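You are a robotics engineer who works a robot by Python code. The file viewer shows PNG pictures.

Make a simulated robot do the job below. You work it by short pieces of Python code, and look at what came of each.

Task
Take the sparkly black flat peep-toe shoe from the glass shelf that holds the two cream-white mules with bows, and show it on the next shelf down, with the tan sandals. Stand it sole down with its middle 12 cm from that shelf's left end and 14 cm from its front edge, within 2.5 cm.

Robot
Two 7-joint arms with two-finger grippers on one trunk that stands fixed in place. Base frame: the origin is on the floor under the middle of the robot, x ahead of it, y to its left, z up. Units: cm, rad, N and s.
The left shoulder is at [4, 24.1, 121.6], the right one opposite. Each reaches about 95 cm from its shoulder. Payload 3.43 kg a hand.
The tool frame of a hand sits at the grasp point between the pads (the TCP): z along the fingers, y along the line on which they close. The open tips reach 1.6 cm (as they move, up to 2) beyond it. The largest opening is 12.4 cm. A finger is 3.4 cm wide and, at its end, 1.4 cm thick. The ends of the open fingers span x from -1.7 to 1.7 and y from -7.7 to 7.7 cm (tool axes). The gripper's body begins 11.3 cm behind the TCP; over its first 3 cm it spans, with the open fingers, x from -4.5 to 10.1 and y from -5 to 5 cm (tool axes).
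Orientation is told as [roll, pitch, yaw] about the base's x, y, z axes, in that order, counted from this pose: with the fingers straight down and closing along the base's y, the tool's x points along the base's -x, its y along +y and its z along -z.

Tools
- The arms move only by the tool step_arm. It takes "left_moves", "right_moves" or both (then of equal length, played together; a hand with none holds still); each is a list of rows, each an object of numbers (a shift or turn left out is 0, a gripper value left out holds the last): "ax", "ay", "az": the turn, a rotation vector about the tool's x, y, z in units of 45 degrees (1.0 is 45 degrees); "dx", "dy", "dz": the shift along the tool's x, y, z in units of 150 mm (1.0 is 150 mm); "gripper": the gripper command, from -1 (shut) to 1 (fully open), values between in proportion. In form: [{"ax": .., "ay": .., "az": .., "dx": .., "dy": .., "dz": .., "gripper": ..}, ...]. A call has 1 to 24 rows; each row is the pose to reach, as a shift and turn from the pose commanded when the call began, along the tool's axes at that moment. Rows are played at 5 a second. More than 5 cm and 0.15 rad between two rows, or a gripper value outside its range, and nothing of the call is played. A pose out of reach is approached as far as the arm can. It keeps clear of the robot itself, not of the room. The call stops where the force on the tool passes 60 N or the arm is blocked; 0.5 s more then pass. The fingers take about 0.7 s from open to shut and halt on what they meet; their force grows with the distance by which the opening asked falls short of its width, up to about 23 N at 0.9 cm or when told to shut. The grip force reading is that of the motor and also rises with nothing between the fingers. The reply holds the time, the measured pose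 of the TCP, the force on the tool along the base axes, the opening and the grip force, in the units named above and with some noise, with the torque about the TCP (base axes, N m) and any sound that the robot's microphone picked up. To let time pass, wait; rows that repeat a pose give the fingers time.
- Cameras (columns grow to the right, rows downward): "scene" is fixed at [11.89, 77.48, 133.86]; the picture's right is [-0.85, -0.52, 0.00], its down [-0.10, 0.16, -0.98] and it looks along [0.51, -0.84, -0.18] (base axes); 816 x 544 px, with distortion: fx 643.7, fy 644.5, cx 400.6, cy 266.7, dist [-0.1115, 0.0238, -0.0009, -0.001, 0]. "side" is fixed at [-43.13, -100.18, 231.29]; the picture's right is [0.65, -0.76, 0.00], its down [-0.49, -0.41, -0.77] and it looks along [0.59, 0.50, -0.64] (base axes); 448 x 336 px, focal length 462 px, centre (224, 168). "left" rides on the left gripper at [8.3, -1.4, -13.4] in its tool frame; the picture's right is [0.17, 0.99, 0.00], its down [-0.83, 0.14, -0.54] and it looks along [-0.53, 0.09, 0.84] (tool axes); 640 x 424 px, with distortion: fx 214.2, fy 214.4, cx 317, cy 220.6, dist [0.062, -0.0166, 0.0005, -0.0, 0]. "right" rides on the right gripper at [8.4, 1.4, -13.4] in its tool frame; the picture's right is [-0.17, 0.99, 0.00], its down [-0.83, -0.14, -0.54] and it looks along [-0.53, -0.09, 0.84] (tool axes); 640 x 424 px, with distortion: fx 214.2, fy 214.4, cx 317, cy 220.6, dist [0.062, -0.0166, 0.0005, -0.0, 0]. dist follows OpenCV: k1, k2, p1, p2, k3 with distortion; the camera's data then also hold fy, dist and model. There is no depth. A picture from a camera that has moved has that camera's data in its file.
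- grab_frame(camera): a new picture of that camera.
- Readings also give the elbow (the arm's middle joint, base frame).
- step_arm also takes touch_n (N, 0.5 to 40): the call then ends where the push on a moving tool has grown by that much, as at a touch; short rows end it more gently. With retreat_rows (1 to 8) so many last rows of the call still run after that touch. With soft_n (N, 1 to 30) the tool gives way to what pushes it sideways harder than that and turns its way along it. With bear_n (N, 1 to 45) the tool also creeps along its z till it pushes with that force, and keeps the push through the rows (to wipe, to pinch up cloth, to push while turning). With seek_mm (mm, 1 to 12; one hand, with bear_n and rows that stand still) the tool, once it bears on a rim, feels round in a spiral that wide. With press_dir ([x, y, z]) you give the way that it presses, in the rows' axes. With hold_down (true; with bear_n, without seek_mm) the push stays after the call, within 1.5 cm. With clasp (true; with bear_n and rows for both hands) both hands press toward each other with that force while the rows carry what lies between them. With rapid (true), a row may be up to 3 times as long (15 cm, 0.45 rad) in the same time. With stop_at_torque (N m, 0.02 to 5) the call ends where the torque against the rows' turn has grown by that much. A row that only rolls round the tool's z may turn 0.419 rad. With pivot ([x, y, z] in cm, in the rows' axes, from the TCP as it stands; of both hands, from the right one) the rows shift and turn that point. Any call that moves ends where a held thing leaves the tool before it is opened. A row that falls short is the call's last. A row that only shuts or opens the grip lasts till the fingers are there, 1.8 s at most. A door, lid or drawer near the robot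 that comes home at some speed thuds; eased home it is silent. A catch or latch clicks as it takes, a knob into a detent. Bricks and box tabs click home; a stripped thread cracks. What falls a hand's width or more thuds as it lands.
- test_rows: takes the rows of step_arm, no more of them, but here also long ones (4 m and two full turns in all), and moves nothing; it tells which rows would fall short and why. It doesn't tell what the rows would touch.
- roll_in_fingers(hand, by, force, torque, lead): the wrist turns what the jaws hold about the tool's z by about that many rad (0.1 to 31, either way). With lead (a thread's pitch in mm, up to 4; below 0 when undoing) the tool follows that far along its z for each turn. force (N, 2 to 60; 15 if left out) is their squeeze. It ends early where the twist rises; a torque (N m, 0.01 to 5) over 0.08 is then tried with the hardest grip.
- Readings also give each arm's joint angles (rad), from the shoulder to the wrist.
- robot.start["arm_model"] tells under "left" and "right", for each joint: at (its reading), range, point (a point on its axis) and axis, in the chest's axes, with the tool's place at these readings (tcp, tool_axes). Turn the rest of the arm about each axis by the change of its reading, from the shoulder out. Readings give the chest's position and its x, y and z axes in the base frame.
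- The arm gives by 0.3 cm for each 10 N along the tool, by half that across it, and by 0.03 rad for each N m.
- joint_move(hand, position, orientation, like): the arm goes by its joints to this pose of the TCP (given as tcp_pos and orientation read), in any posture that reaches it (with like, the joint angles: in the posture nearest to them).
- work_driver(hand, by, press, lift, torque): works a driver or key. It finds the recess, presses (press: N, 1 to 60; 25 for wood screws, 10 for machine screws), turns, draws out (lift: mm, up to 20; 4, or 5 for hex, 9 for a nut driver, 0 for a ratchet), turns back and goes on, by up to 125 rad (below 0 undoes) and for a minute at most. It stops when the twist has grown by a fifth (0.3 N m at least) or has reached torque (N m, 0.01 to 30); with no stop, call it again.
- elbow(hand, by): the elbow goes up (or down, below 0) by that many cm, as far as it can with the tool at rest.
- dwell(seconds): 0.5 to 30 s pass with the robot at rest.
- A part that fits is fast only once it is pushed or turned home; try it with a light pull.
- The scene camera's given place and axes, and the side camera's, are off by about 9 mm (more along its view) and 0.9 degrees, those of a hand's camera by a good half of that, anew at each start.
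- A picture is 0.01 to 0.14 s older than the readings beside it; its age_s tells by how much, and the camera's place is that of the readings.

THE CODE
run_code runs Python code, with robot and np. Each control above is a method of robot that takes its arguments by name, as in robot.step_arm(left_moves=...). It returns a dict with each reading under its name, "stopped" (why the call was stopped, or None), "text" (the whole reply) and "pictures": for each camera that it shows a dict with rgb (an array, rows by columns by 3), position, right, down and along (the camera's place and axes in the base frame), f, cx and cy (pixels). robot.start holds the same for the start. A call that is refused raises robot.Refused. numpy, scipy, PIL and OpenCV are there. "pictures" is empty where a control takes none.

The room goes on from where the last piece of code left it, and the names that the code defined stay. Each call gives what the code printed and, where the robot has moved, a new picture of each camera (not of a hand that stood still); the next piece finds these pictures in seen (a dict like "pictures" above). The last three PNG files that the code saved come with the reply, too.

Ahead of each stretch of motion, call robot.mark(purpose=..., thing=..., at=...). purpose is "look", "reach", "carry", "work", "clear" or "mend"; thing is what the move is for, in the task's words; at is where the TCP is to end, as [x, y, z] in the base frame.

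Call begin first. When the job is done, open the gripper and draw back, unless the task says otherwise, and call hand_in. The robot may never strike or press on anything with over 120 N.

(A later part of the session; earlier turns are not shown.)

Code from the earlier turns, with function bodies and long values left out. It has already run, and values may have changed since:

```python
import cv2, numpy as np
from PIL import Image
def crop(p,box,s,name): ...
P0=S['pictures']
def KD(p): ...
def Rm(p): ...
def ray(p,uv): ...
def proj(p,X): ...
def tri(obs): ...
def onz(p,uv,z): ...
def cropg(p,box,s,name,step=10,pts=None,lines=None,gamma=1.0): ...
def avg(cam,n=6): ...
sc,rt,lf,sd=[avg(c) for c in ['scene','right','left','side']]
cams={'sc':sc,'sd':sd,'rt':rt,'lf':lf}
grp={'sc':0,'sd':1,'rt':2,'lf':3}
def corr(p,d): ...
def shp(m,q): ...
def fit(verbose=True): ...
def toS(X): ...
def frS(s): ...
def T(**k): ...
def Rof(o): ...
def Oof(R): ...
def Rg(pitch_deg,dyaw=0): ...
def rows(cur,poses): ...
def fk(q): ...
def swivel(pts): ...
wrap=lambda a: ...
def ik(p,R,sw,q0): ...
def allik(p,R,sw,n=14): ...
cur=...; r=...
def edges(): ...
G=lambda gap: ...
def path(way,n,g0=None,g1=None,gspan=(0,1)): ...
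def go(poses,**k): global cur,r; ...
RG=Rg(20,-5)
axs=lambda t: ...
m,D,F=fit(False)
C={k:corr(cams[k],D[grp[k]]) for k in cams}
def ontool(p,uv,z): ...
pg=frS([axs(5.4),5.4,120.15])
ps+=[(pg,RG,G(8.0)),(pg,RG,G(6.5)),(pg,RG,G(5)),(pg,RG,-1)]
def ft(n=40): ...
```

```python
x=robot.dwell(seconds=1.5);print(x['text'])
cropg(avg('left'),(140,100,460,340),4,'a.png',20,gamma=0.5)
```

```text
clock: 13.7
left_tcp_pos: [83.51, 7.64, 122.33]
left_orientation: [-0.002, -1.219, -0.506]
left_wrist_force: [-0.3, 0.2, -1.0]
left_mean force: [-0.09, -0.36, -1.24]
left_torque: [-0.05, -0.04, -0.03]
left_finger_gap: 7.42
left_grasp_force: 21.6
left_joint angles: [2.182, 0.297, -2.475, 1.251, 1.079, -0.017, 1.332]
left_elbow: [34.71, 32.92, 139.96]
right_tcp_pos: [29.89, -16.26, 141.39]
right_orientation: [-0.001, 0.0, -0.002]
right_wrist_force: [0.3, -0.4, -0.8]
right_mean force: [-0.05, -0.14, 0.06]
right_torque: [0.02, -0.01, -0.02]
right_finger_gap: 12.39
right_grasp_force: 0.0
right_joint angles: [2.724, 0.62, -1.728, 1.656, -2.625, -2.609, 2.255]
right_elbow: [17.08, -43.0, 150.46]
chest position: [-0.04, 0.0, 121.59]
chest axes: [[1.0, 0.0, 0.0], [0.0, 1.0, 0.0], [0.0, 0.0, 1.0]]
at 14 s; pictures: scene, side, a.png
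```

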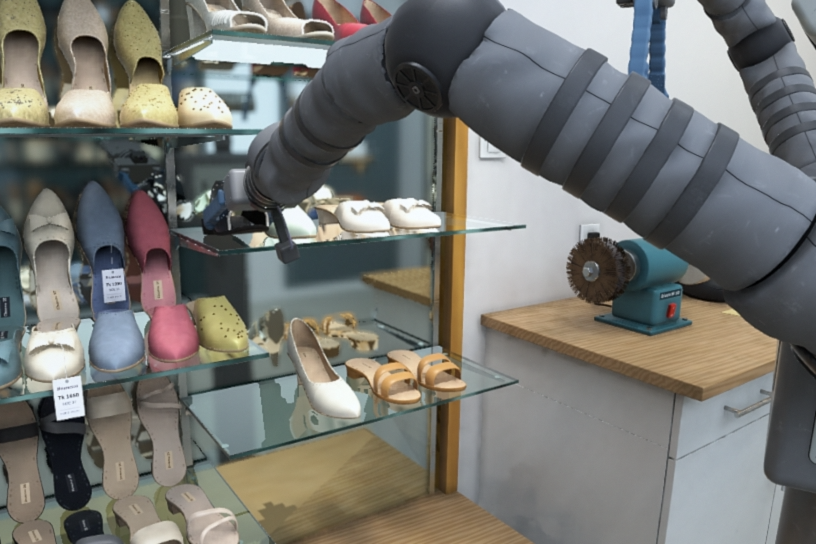

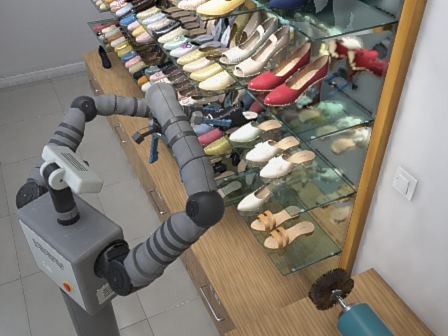

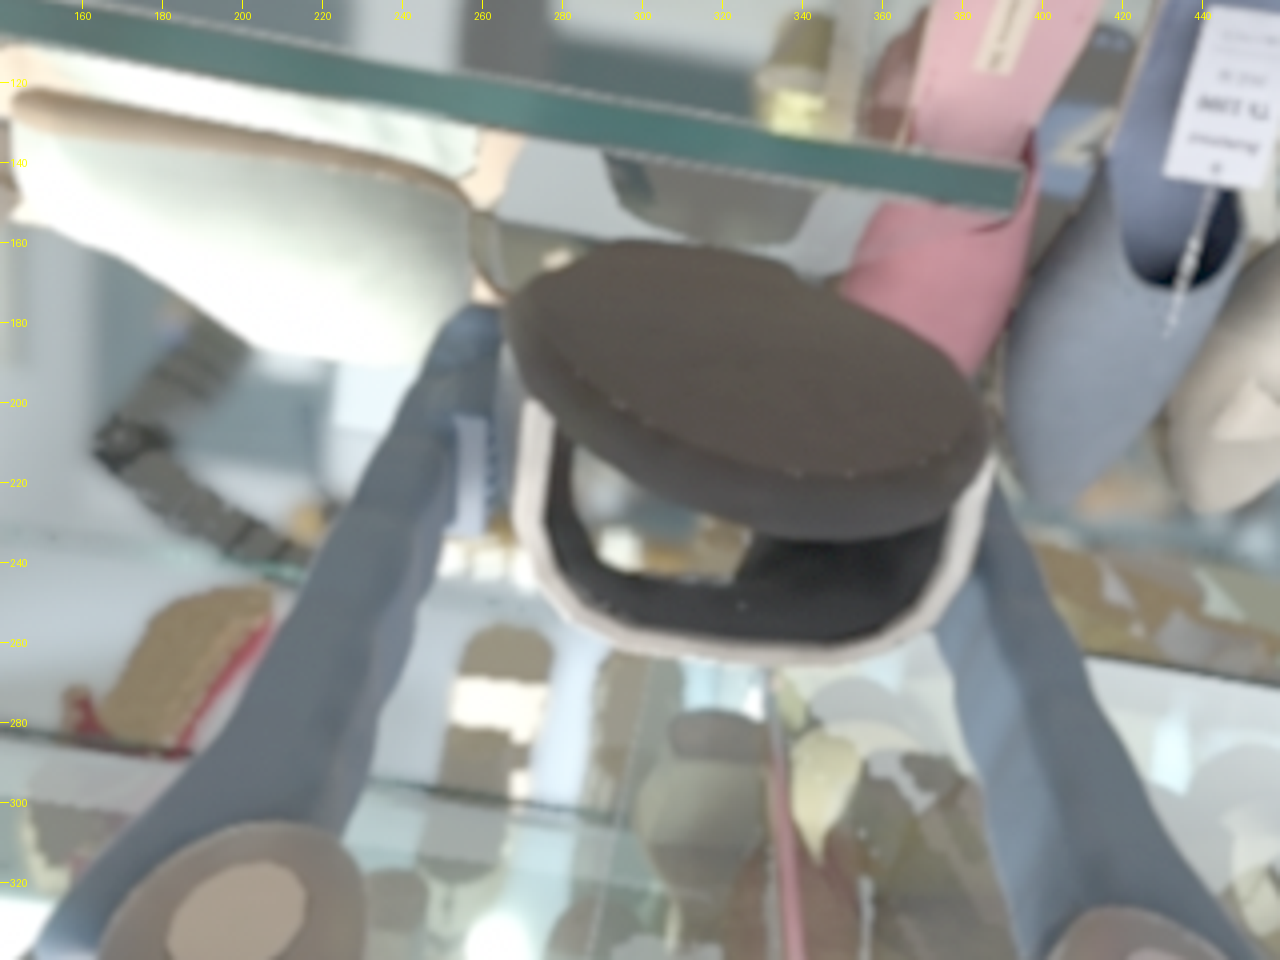

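```python
tp=np.array(x['left_tcp_pos']);Rt=Rof(x['left_orientation'])
def ontx(p,uv,xx):
    o,d=ray(p,uv);o=Rt.T@(o-tp);d=Rt.T@d;return (o+d*(xx-o[0])/d[0]).round(2).tolist()
for p in (cams['l4'],C['l4']):
    for xx in (1.1,-1.1):
        print(xx,'-y',[ontx(p,uv,xx) for uv in [(260,204),(260,233),(251,232),(244,247),(240,263),(234,280),(228,298),(226,308),(231,335)]])
        print(xx,'+y',[ontx(p,uv,xx) for uv in [(373,258),(381,277),(387,292),(394,312),(399,330),(398,348)]])
    print('pivots',ontx(p,(198,330),1.5),ontx(p,(433,348),1.5))
def ons(p,uv,off):
    o,d=ray(p,uv);a=toS(o);b=toS(o+100*d)-a
    k=(axs(a[1])+off-a[0])/(b[0]-0.09*b[1]);q=a+k*b;return (q[1].round(1),(q[2]-m[6]).round(1))
print('vamp top (side cam, far shoulder)',[ons(C['sd'],uv,-1.6) for uv in [(217,119),(222,115.5),(227,112),(232,109),(237,107.5)]])
print('vamp shoulder highlight',[ons(C['sd'],uv,1.6) for uv in [(220,122.5),(226,120),(231,116.5),(236,112),(241,109),(244,108.5)]])
print('vamp top (right cam)',[ons(C['rt'],uv,-1.3) for uv in [(452,332),(449,339),(447,347),(443,354),(439,362)]])
print('rear edge',[ons(C['rt'],uv,o) for uv,o in [((403,352),3.0),((413,361),2.8),((422,368),1.8)]])
cropg(sd,(80,100,130,160),18,'a.png',gamma=0.7)
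```

```text
1.1 -y [[1.1, -4.07, -0.78], [1.1, -3.39, -3.84], [1.1, -3.86, -3.86], [1.1, -3.87, -5.1], [1.1, -3.74, -6.17], [1.1, -3.68, -7.13], [1.1, -3.62, -7.97], [1.1, -3.55, -8.37], [1.1, -3.07, -9.28]]
1.1 +y [[1.1, 2.71, -4.69], [1.1, 2.8, -5.99], [1.1, 2.85, -6.84], [1.1, 2.85, -7.81], [1.1, 2.8, -8.54], [1.1, 2.54, -9.2]]
-1.1 -y [[-1.1, -4.85, 3.02], [-1.1, -3.97, -0.98], [-1.1, -4.58, -1.0], [-1.1, -4.59, -2.62], [-1.1, -4.42, -4.02], [-1.1, -4.35, -5.27], [-1.1, -4.27, -6.37], [-1.1, -4.18, -6.9], [-1.1, -3.55, -8.08]]
-1.1 +y [[-1.1, 3.99, -2.09], [-1.1, 4.11, -3.78], [-1.1, 4.17, -4.9], [-1.1, 4.18, -6.16], [-1.1, 4.12, -7.12], [-1.1, 3.77, -7.98]]
pivots [1.5, -3.96, -9.42] [1.5, 3.56, -9.29]
1.1 -y [[1.1, -4.09, -1.04], [1.1, -3.4, -4.3], [1.1, -3.9, -4.32], [1.1, -3.92, -5.64], [1.1, -3.79, -6.78], [1.1, -3.75, -7.8], [1.1, -3.69, -8.69], [1.1, -3.62, -9.13], [1.1, -3.11, -10.1]]
1.1 +y [[1.1, 3.12, -5.21], [1.1, 3.2, -6.59], [1.1, 3.25, -7.51], [1.1, 3.24, -8.54], [1.1, 3.18, -9.34], [1.1, 2.89, -10.04]]
-1.1 -y [[-1.1, -4.82, 2.75], [-1.1, -3.94, -1.44], [-1.1, -4.58, -1.46], [-1.1, -4.61, -3.16], [-1.1, -4.44, -4.63], [-1.1, -4.38, -5.94], [-1.1, -4.31, -7.09], [-1.1, -4.21, -7.65], [-1.1, -3.57, -8.9]]
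-1.1 +y [[-1.1, 4.45, -2.61], [-1.1, 4.56, -4.39], [-1.1, 4.61, -5.57], [-1.1, 4.61, -6.9], [-1.1, 4.53, -7.92], [-1.1, 4.16, -8.82]]
pivots [1.5, -4.07, -10.23] [1.5, 4.02, -10.12]
vamp top (side cam, far shoulder) [(np.float64(0.7), np.float64(3.4)), (np.float64(3.0), np.float64(4.6)), (np.float64(5.3), np.float64(5.9)), (np.float64(7.6), np.float64(6.9)), (np.float64(9.9), np.float64(7.1))]
vamp shoulder highlight [(np.float64(0.6), np.float64(3.6)), (np.float64(3.3), np.float64(4.2)), (np.float64(5.6), np.float64(5.4)), (np.float64(7.9), np.float64(7.1)), (np.float64(10.1), np.float64(8.1)), (np.float64(11.5), np.float64(8.1))]
vamp top (right cam) [(np.float64(0.1), np.float64(4.7)), (np.float64(2.0), np.float64(5.5)), (np.float64(3.7), np.float64(6.6)), (np.float64(5.9), np.float64(7.3)), (np.float64(8.3), np.float64(8.1))]
rear edge [(np.float64(15.2), np.float64(3.1)), (np.float64(12.6), np.float64(6.6)), (np.float64(11.4), np.float64(8.6))]
at 14 s; pictures: a.png
```

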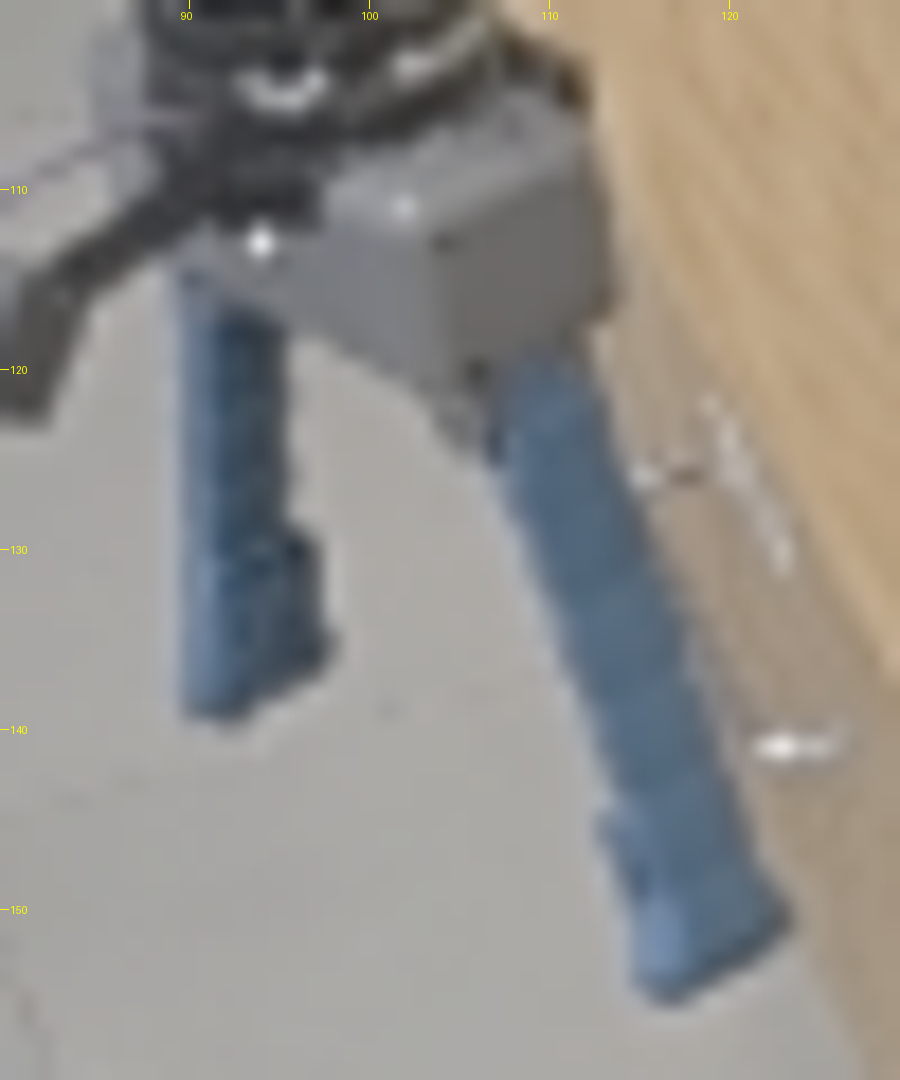

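```python
RG2=Rg(10,-5)
pg2=frS([axs(7.85)+0.1,7.85,123.6])
robot.mark(purpose='mend',thing='sparkly black flat peep-toe shoe',at=pg2.round(1).tolist())
pd=frS([axs(2.5)+0.1,2.5,120.15])
ps=path([(pd,RG)],4)+[(pd,RG,G(8.2)),(pd,RG,G(9.3))]
c0=cur;cur=(pd,RG)
ps+=path([(frS([axs(4.2)+0.1,4.2,122.2]),Rg(16,-5)),(pg2,RG2)],7)
cur=c0
go(ps)
cams['l5']=avg('left');grp['l5']=3;C['l5']=corr(cams['l5'],D[3])
cropg(avg('right'),(330,280,480,400),8,'b.png',gamma=0.7)
cropg(avg('side'),(185,85,295,160),11,'c.png',gamma=0.6)
cropg(avg('scene'),(160,110,320,270),7,'a.png',gamma=0.7)
```

```text
clock: 17.2
left_tcp_pos: [88.26, 5.05, 123.65]
left_orientation: [-0.005, -1.391, -0.501]
left_wrist_force: [-0.5, -0.5, -0.5]
left_torque: [0.01, 0.02, -0.03]
left_finger_gap: 9.31
left_grasp_force: 0.0
left_joint angles: [1.888, 0.325, -2.04, 1.035, 0.826, -0.12, 1.269]
left_elbow: [38.14, 33.22, 131.14]
left joints allow a turn about the tool's z of: [6.283, -3.491]
stopped None shelf coords [  4.68   7.87 123.65]
at 17 s; pictures: scene, left, side, b.png, c.png, a.png
```

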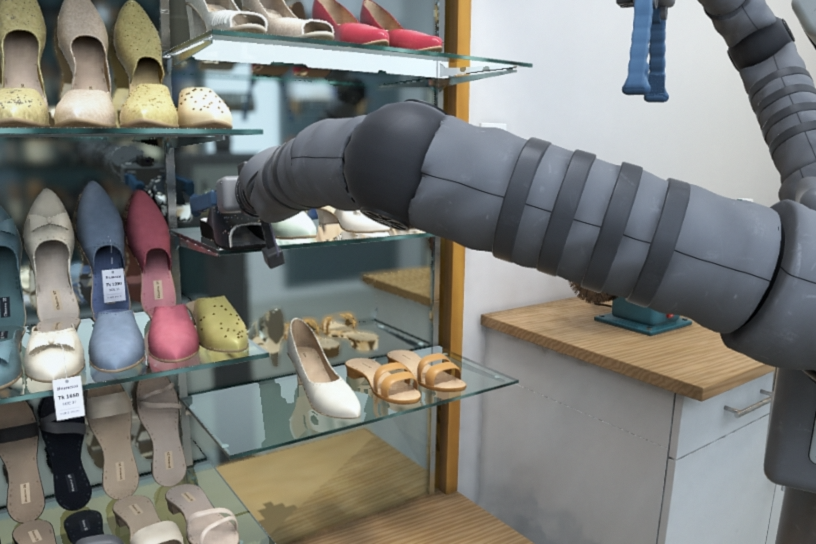

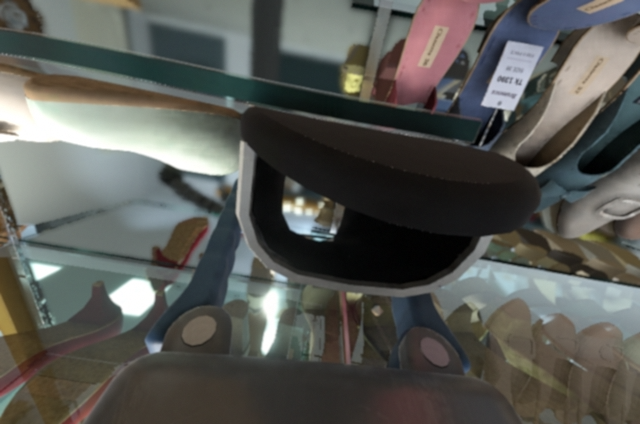

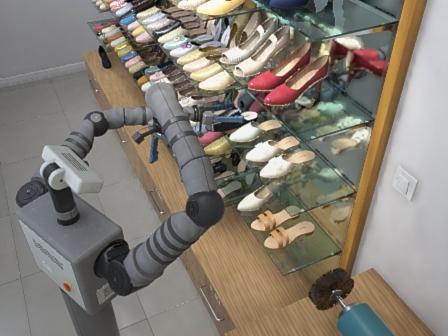

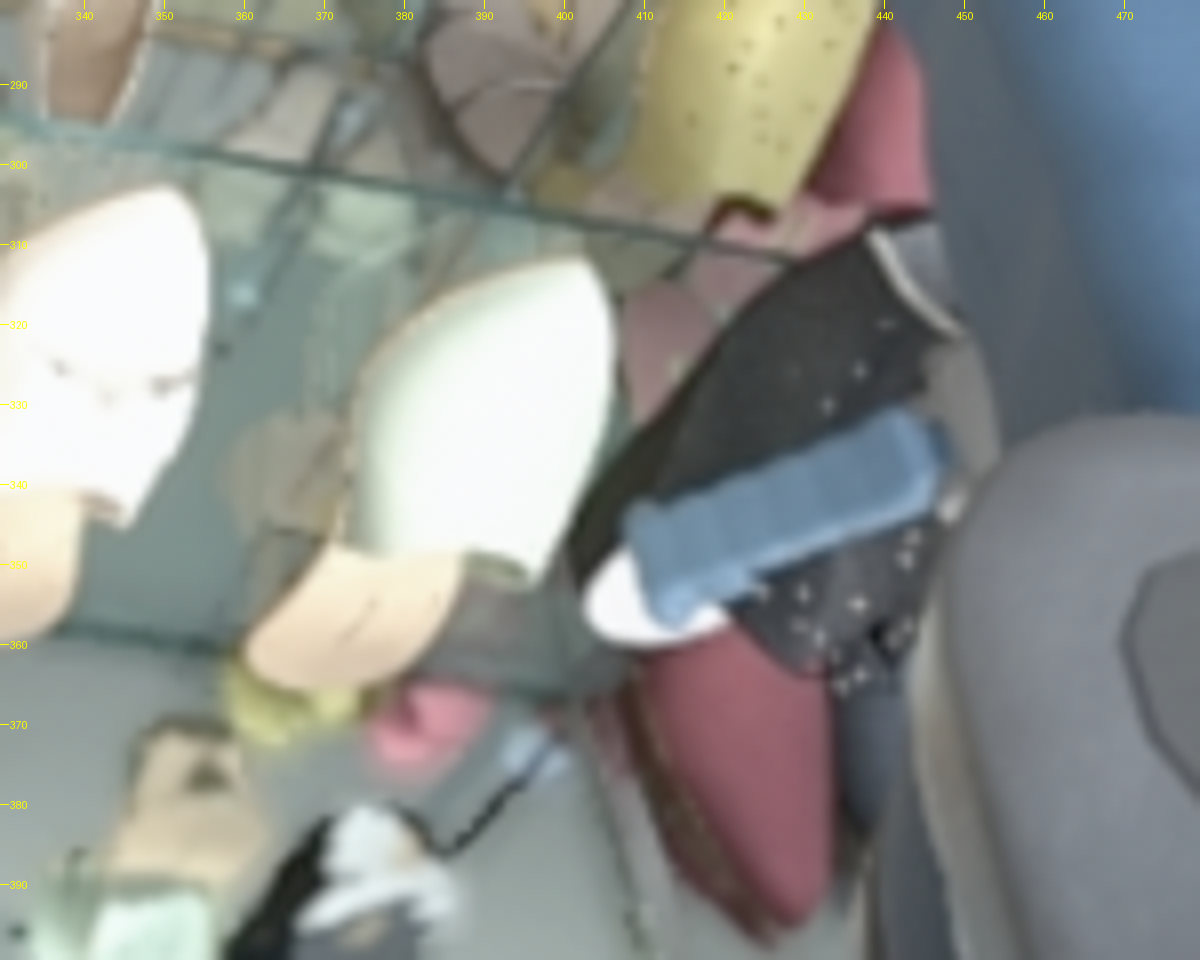

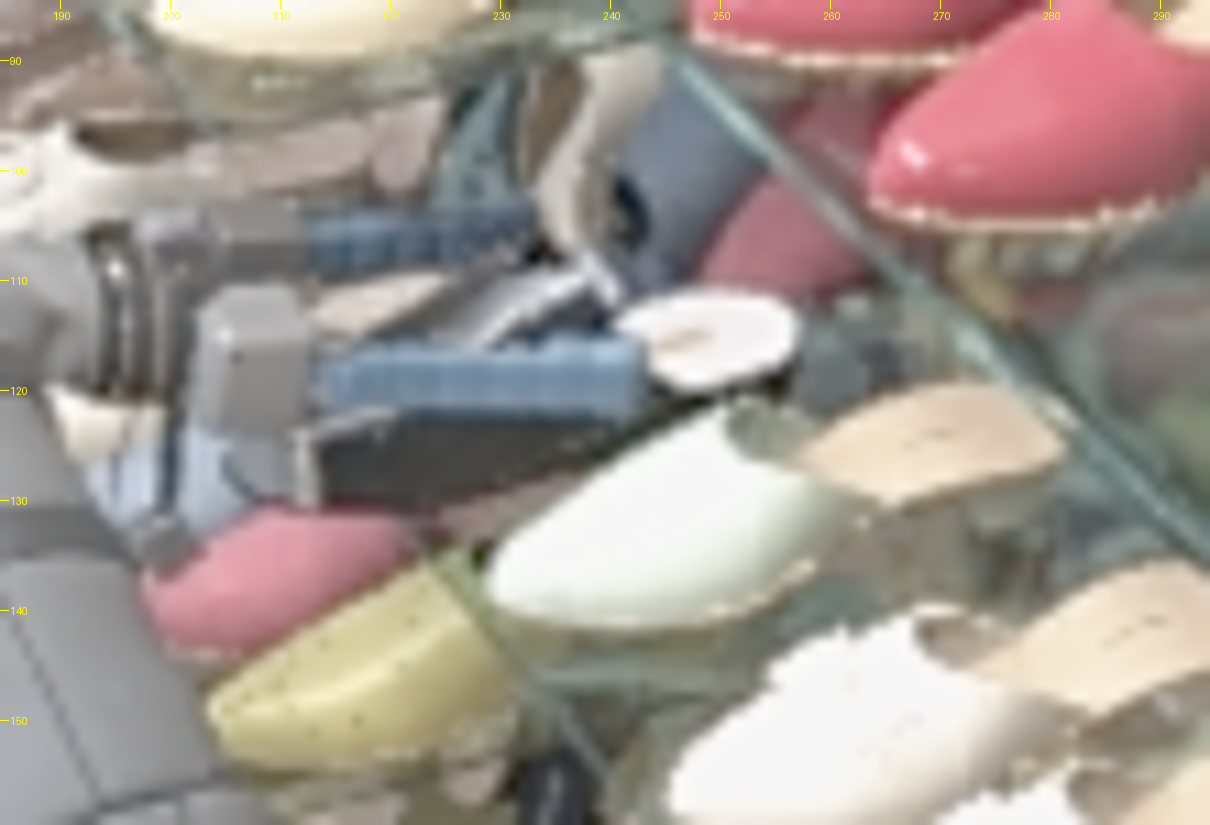

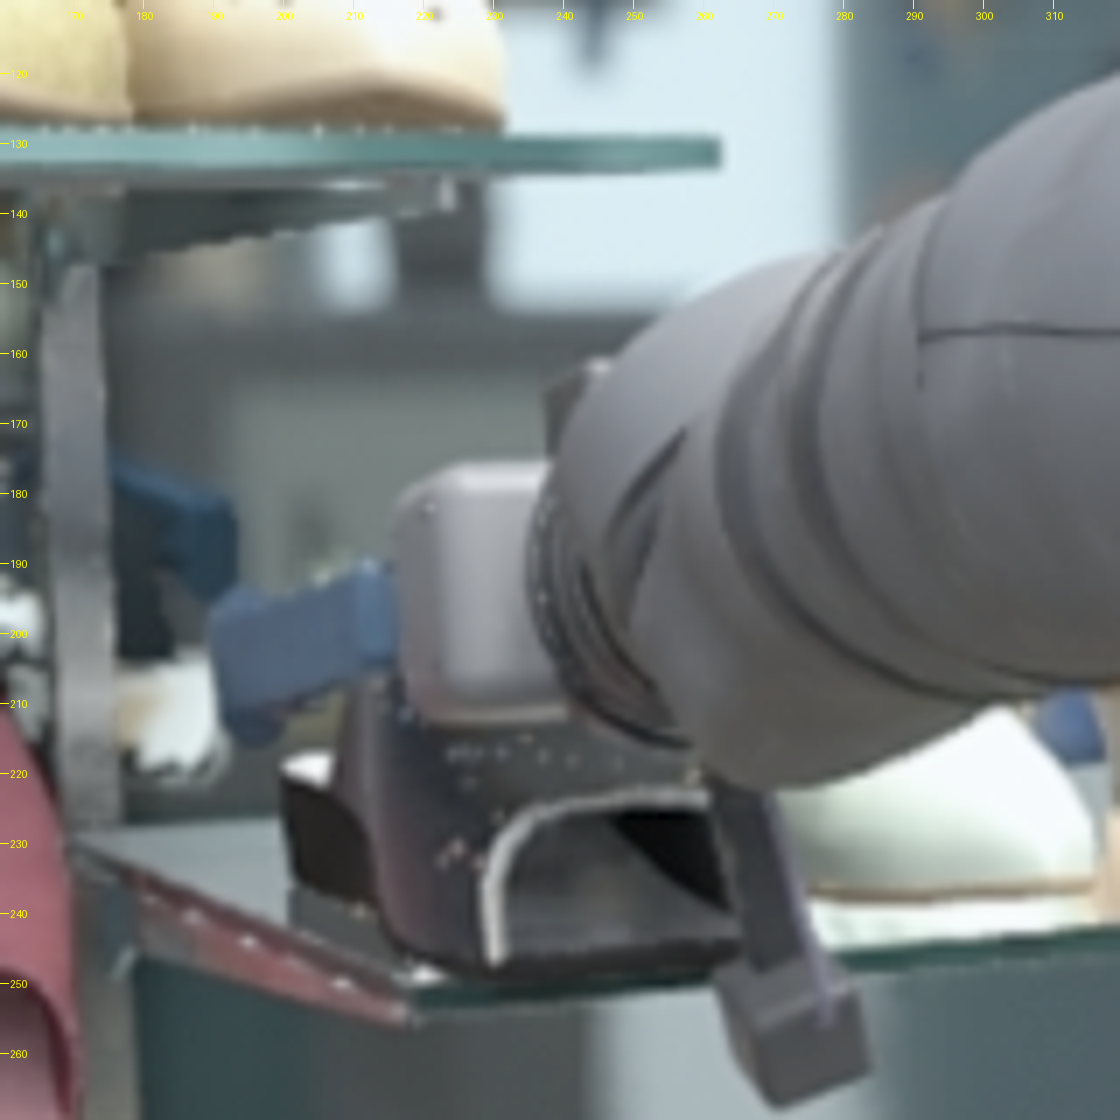

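```python
go([(pg2,RG2,g) for g in (G(7.5),G(6),G(4.5),-1)])
cams['l6']=avg('left');grp['l6']=3;C['l6']=corr(cams['l6'],D[3]);rG=r
Image.fromarray(cams['l6']['rgb']).save('b.png')
if 4.5<r['left_finger_gap']<7.8:
    robot.mark(purpose='carry',thing='sparkly black flat peep-toe shoe',at=frS([12,11,90.6]).round(1).tolist())
    go(path([(frS([4.85,7.6,124.7]),RG2),(frS([4.7,5.5,125.7]),RG2)],5))
cropg(avg('side'),(185,85,295,160),11,'c.png',gamma=0.6)
cropg(avg('scene'),(160,110,320,270),7,'a.png',gamma=0.7)
```

```text
clock: 18.5
left_tcp_pos: [88.27, 5.04, 123.65]
left_orientation: [-0.007, -1.394, -0.496]
left_wrist_force: [0.6, -1.3, 0.3]
left_mean force: [-0.01, -0.19, 0.06]
left_torque: [0.04, -0.06, 0.01]
left_finger_gap: 6.1
left_grasp_force: 22.6
left_joint angles: [1.887, 0.325, -2.039, 1.033, 0.826, -0.119, 1.269]
left_elbow: [38.14, 33.22, 131.14]
left joints allow a turn about the tool's z of: [6.283, -3.491]
stopped None shelf coords [  4.68   7.89 123.65]
clock: 20.0
left_tcp_pos: [86.19, 5.85, 125.77]
left_orientation: [-0.007, -1.394, -0.498]
left_wrist_force: [0.4, 0.2, -0.6]
left_torque: [0.0, 0.0, -0.01]
left_finger_gap: 6.0
left_grasp_force: 0.1
left_joint angles: [1.944, 0.394, -2.03, 1.161, 0.813, -0.178, 1.312]
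left_elbow: [36.77, 35.51, 132.91]
left joints allow a turn about the tool's z of: [6.283, -3.316]
stopped None shelf coords [  4.79   5.66 125.77]
at 20 s; pictures: scene, left, side, b.png, c.png, a.png
```

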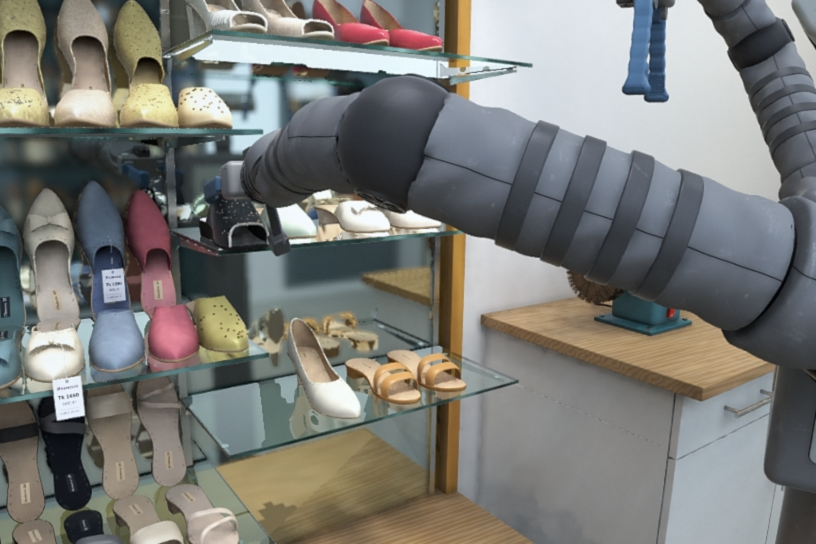

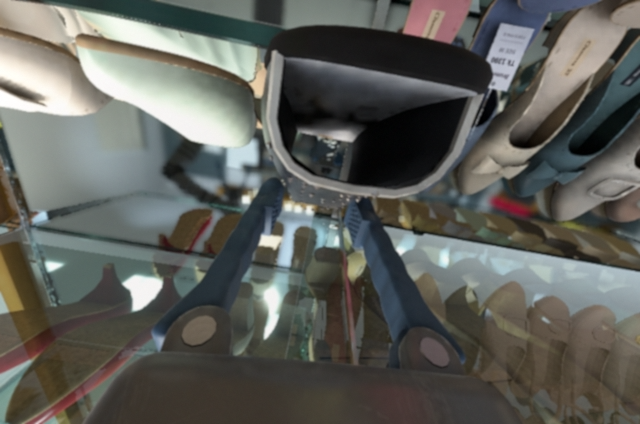

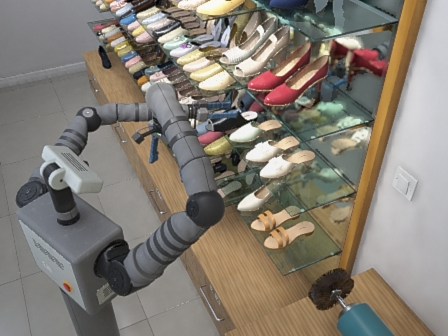

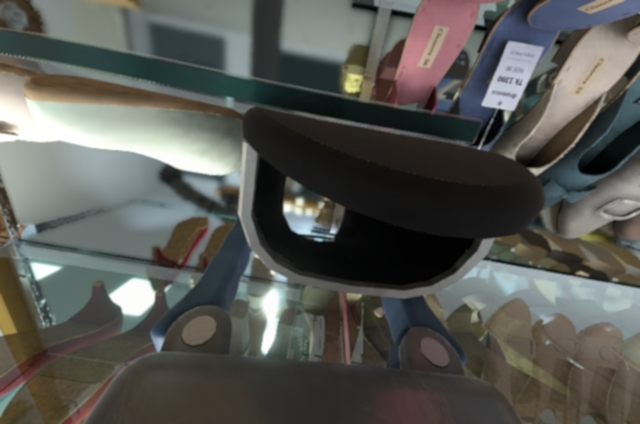

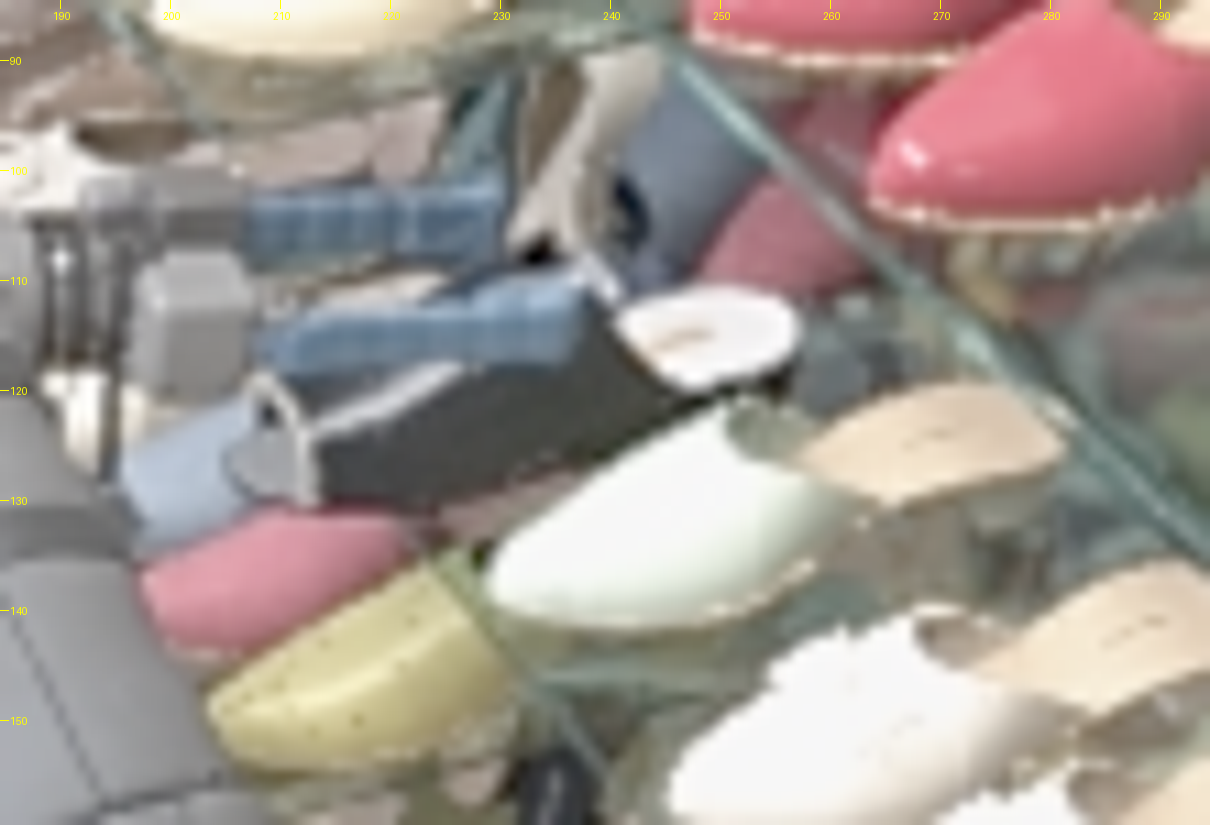

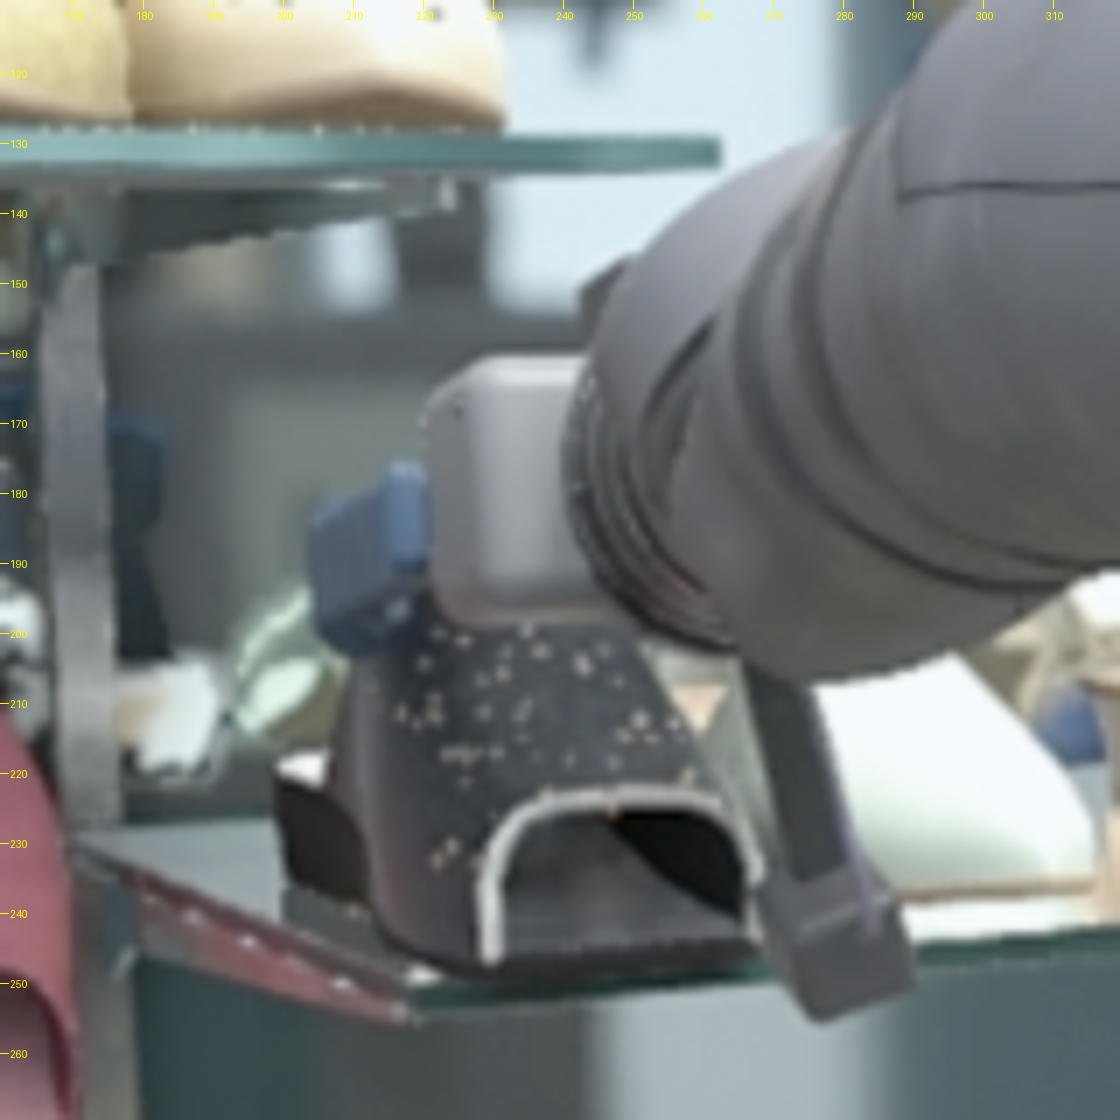

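```python
RG3=Rg(15,-5)
pg3=frS([4.7,7.6,122.45])
robot.mark(purpose='mend',thing='sparkly black flat peep-toe shoe',at=pg3.round(1).tolist())
ps=[(cur[0],cur[1],G(8.8))]+path([(pg3,RG3)],6,G(8.8),G(8.8))+[(pg3,RG3,-1)]*3
go(ps)
cams['l7']=avg('left');grp['l7']=3;C['l7']=corr(cams['l7'],D[3]);rG=r
cropg(avg('side'),(185,85,295,160),11,'c.png',gamma=0.6)
cropg(avg('scene'),(160,110,320,270),7,'a.png',gamma=0.7)
```

```text
clock: 23.9
left_tcp_pos: [87.9, 5.17, 122.43]
left_orientation: [-0.021, -1.312, -0.489]
left_wrist_force: [0.7, -0.6, 0.6]
left_mean force: [-0.48, -0.05, 0.13]
left_torque: [0.02, 0.02, 0.03]
left_finger_gap: 6.22
left_grasp_force: 23.2
left_joint angles: [2.023, 0.227, -2.367, 1.011, 0.991, 0.017, 1.332]
left_elbow: [37.72, 30.36, 135.57]
left joints allow a turn about the tool's z of: [6.283, -3.491]
stopped None shelf coords [  4.72   7.5  122.43]
at 24 s; pictures: scene, left, side, c.png, a.png
```

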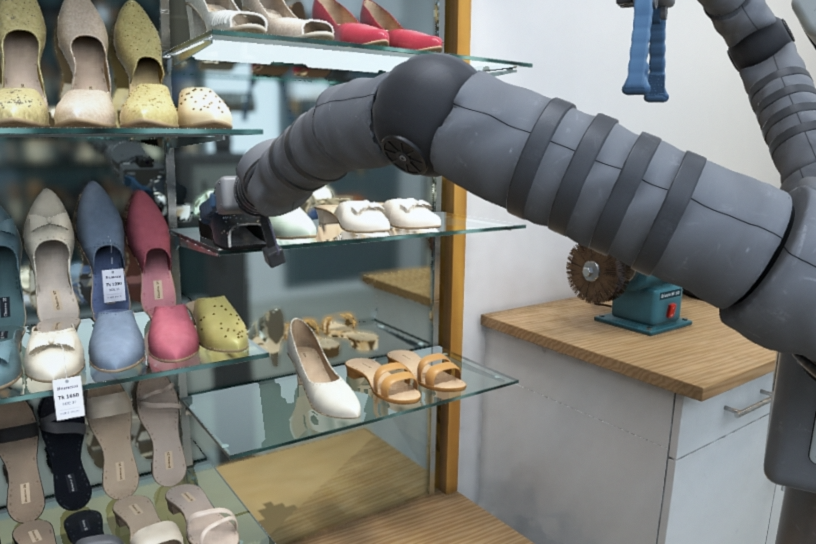

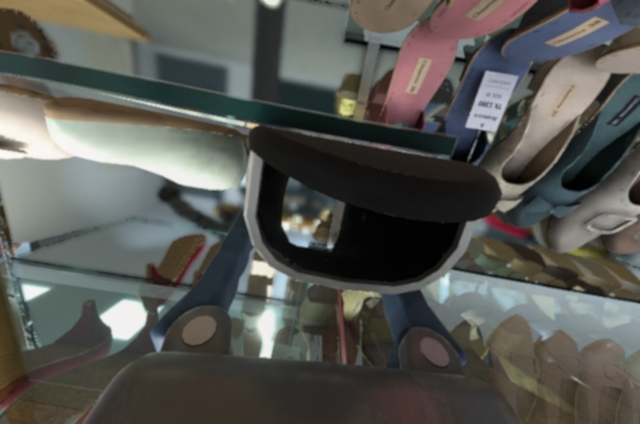

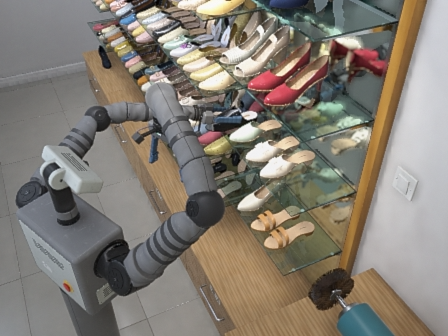

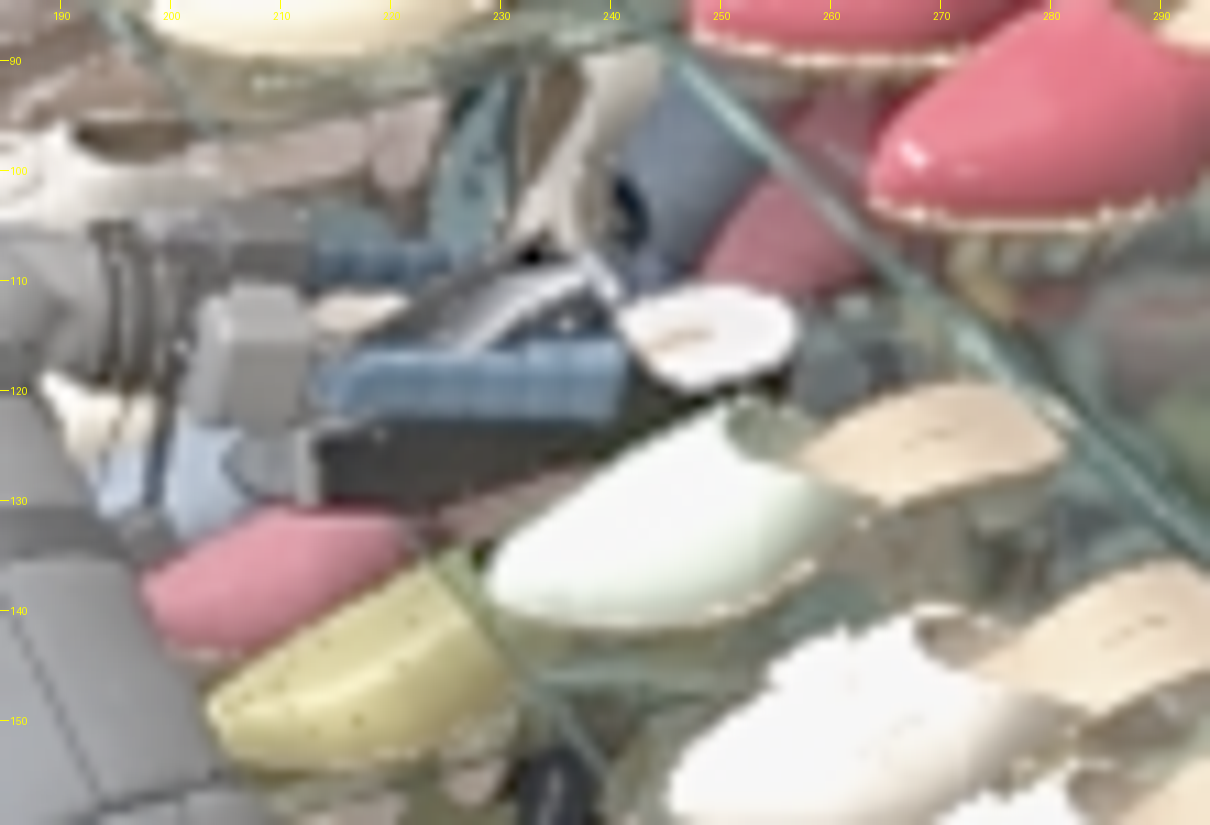

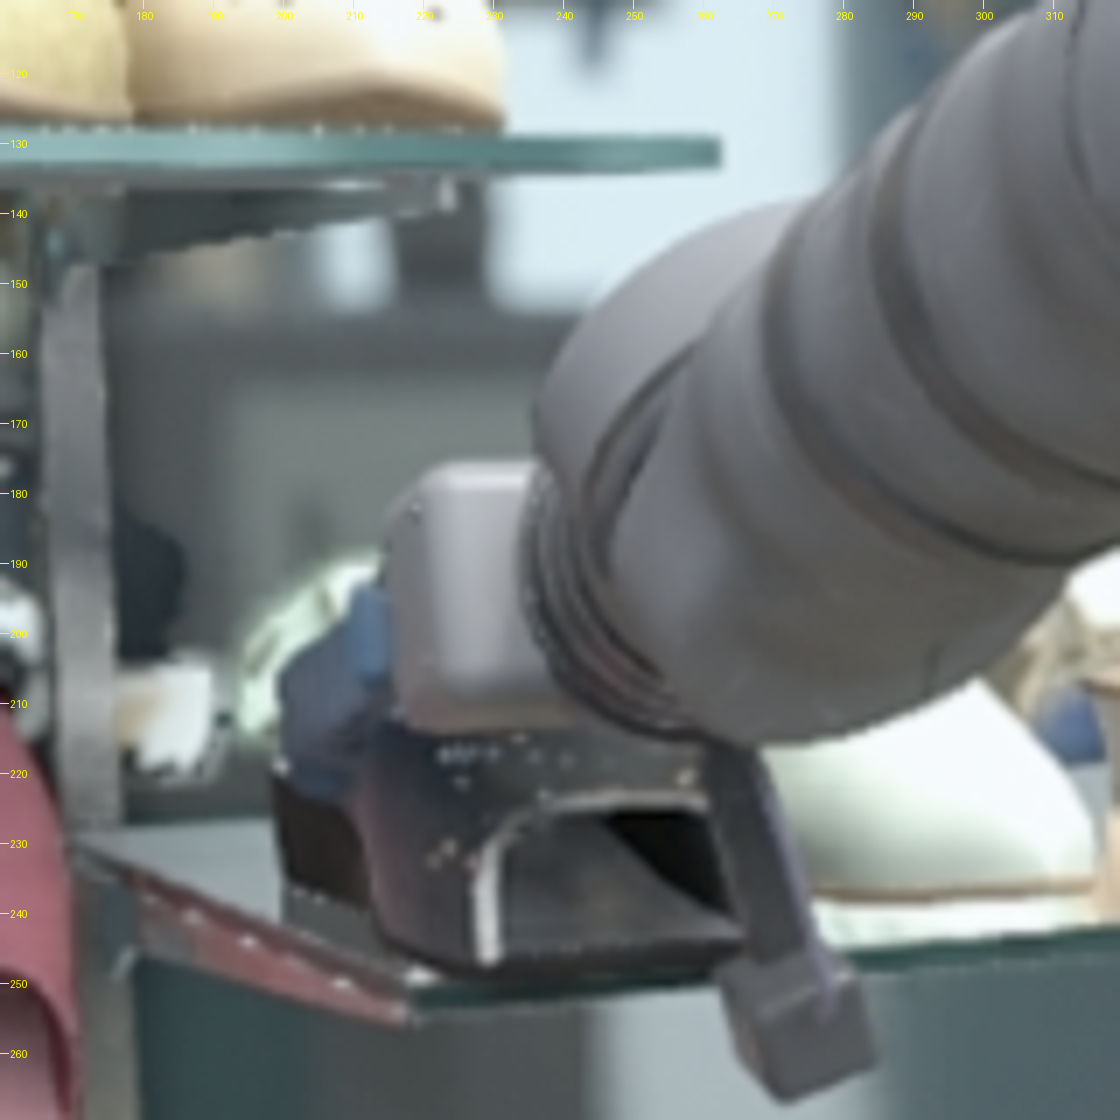

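```python
robot.mark(purpose='carry',thing='sparkly black flat peep-toe shoe',at=frS([12,11,89.5]).round(1).tolist())
go(path([(frS([4.7,7.4,123.6]),RG3),(frS([4.65,6.0,124.5]),RG3)],4,-1,-1))
cropg(avg('side'),(185,85,295,160),11,'c.png',gamma=0.6)
cropg(avg('scene'),(160,110,320,270),7,'a.png',gamma=0.7)
```

```text
clock: 25.2
left_tcp_pos: [86.6, 5.88, 124.61]
left_orientation: [-0.019, -1.312, -0.486]
left_wrist_force: [-0.1, 0.1, -1.8]
left_torque: [-0.02, -0.02, 0.01]
left_finger_gap: 6.22
left_grasp_force: 22.8
left_joint angles: [2.082, 0.269, -2.36, 1.096, 0.998, -0.014, 1.34]
left_elbow: [36.36, 31.86, 137.26]
left joints allow a turn about the tool's z of: [6.283, -2.269]
stopped None shelf coords [  4.6    6.02 124.61]
at 25 s; pictures: scene, left, side, c.png, a.png
```

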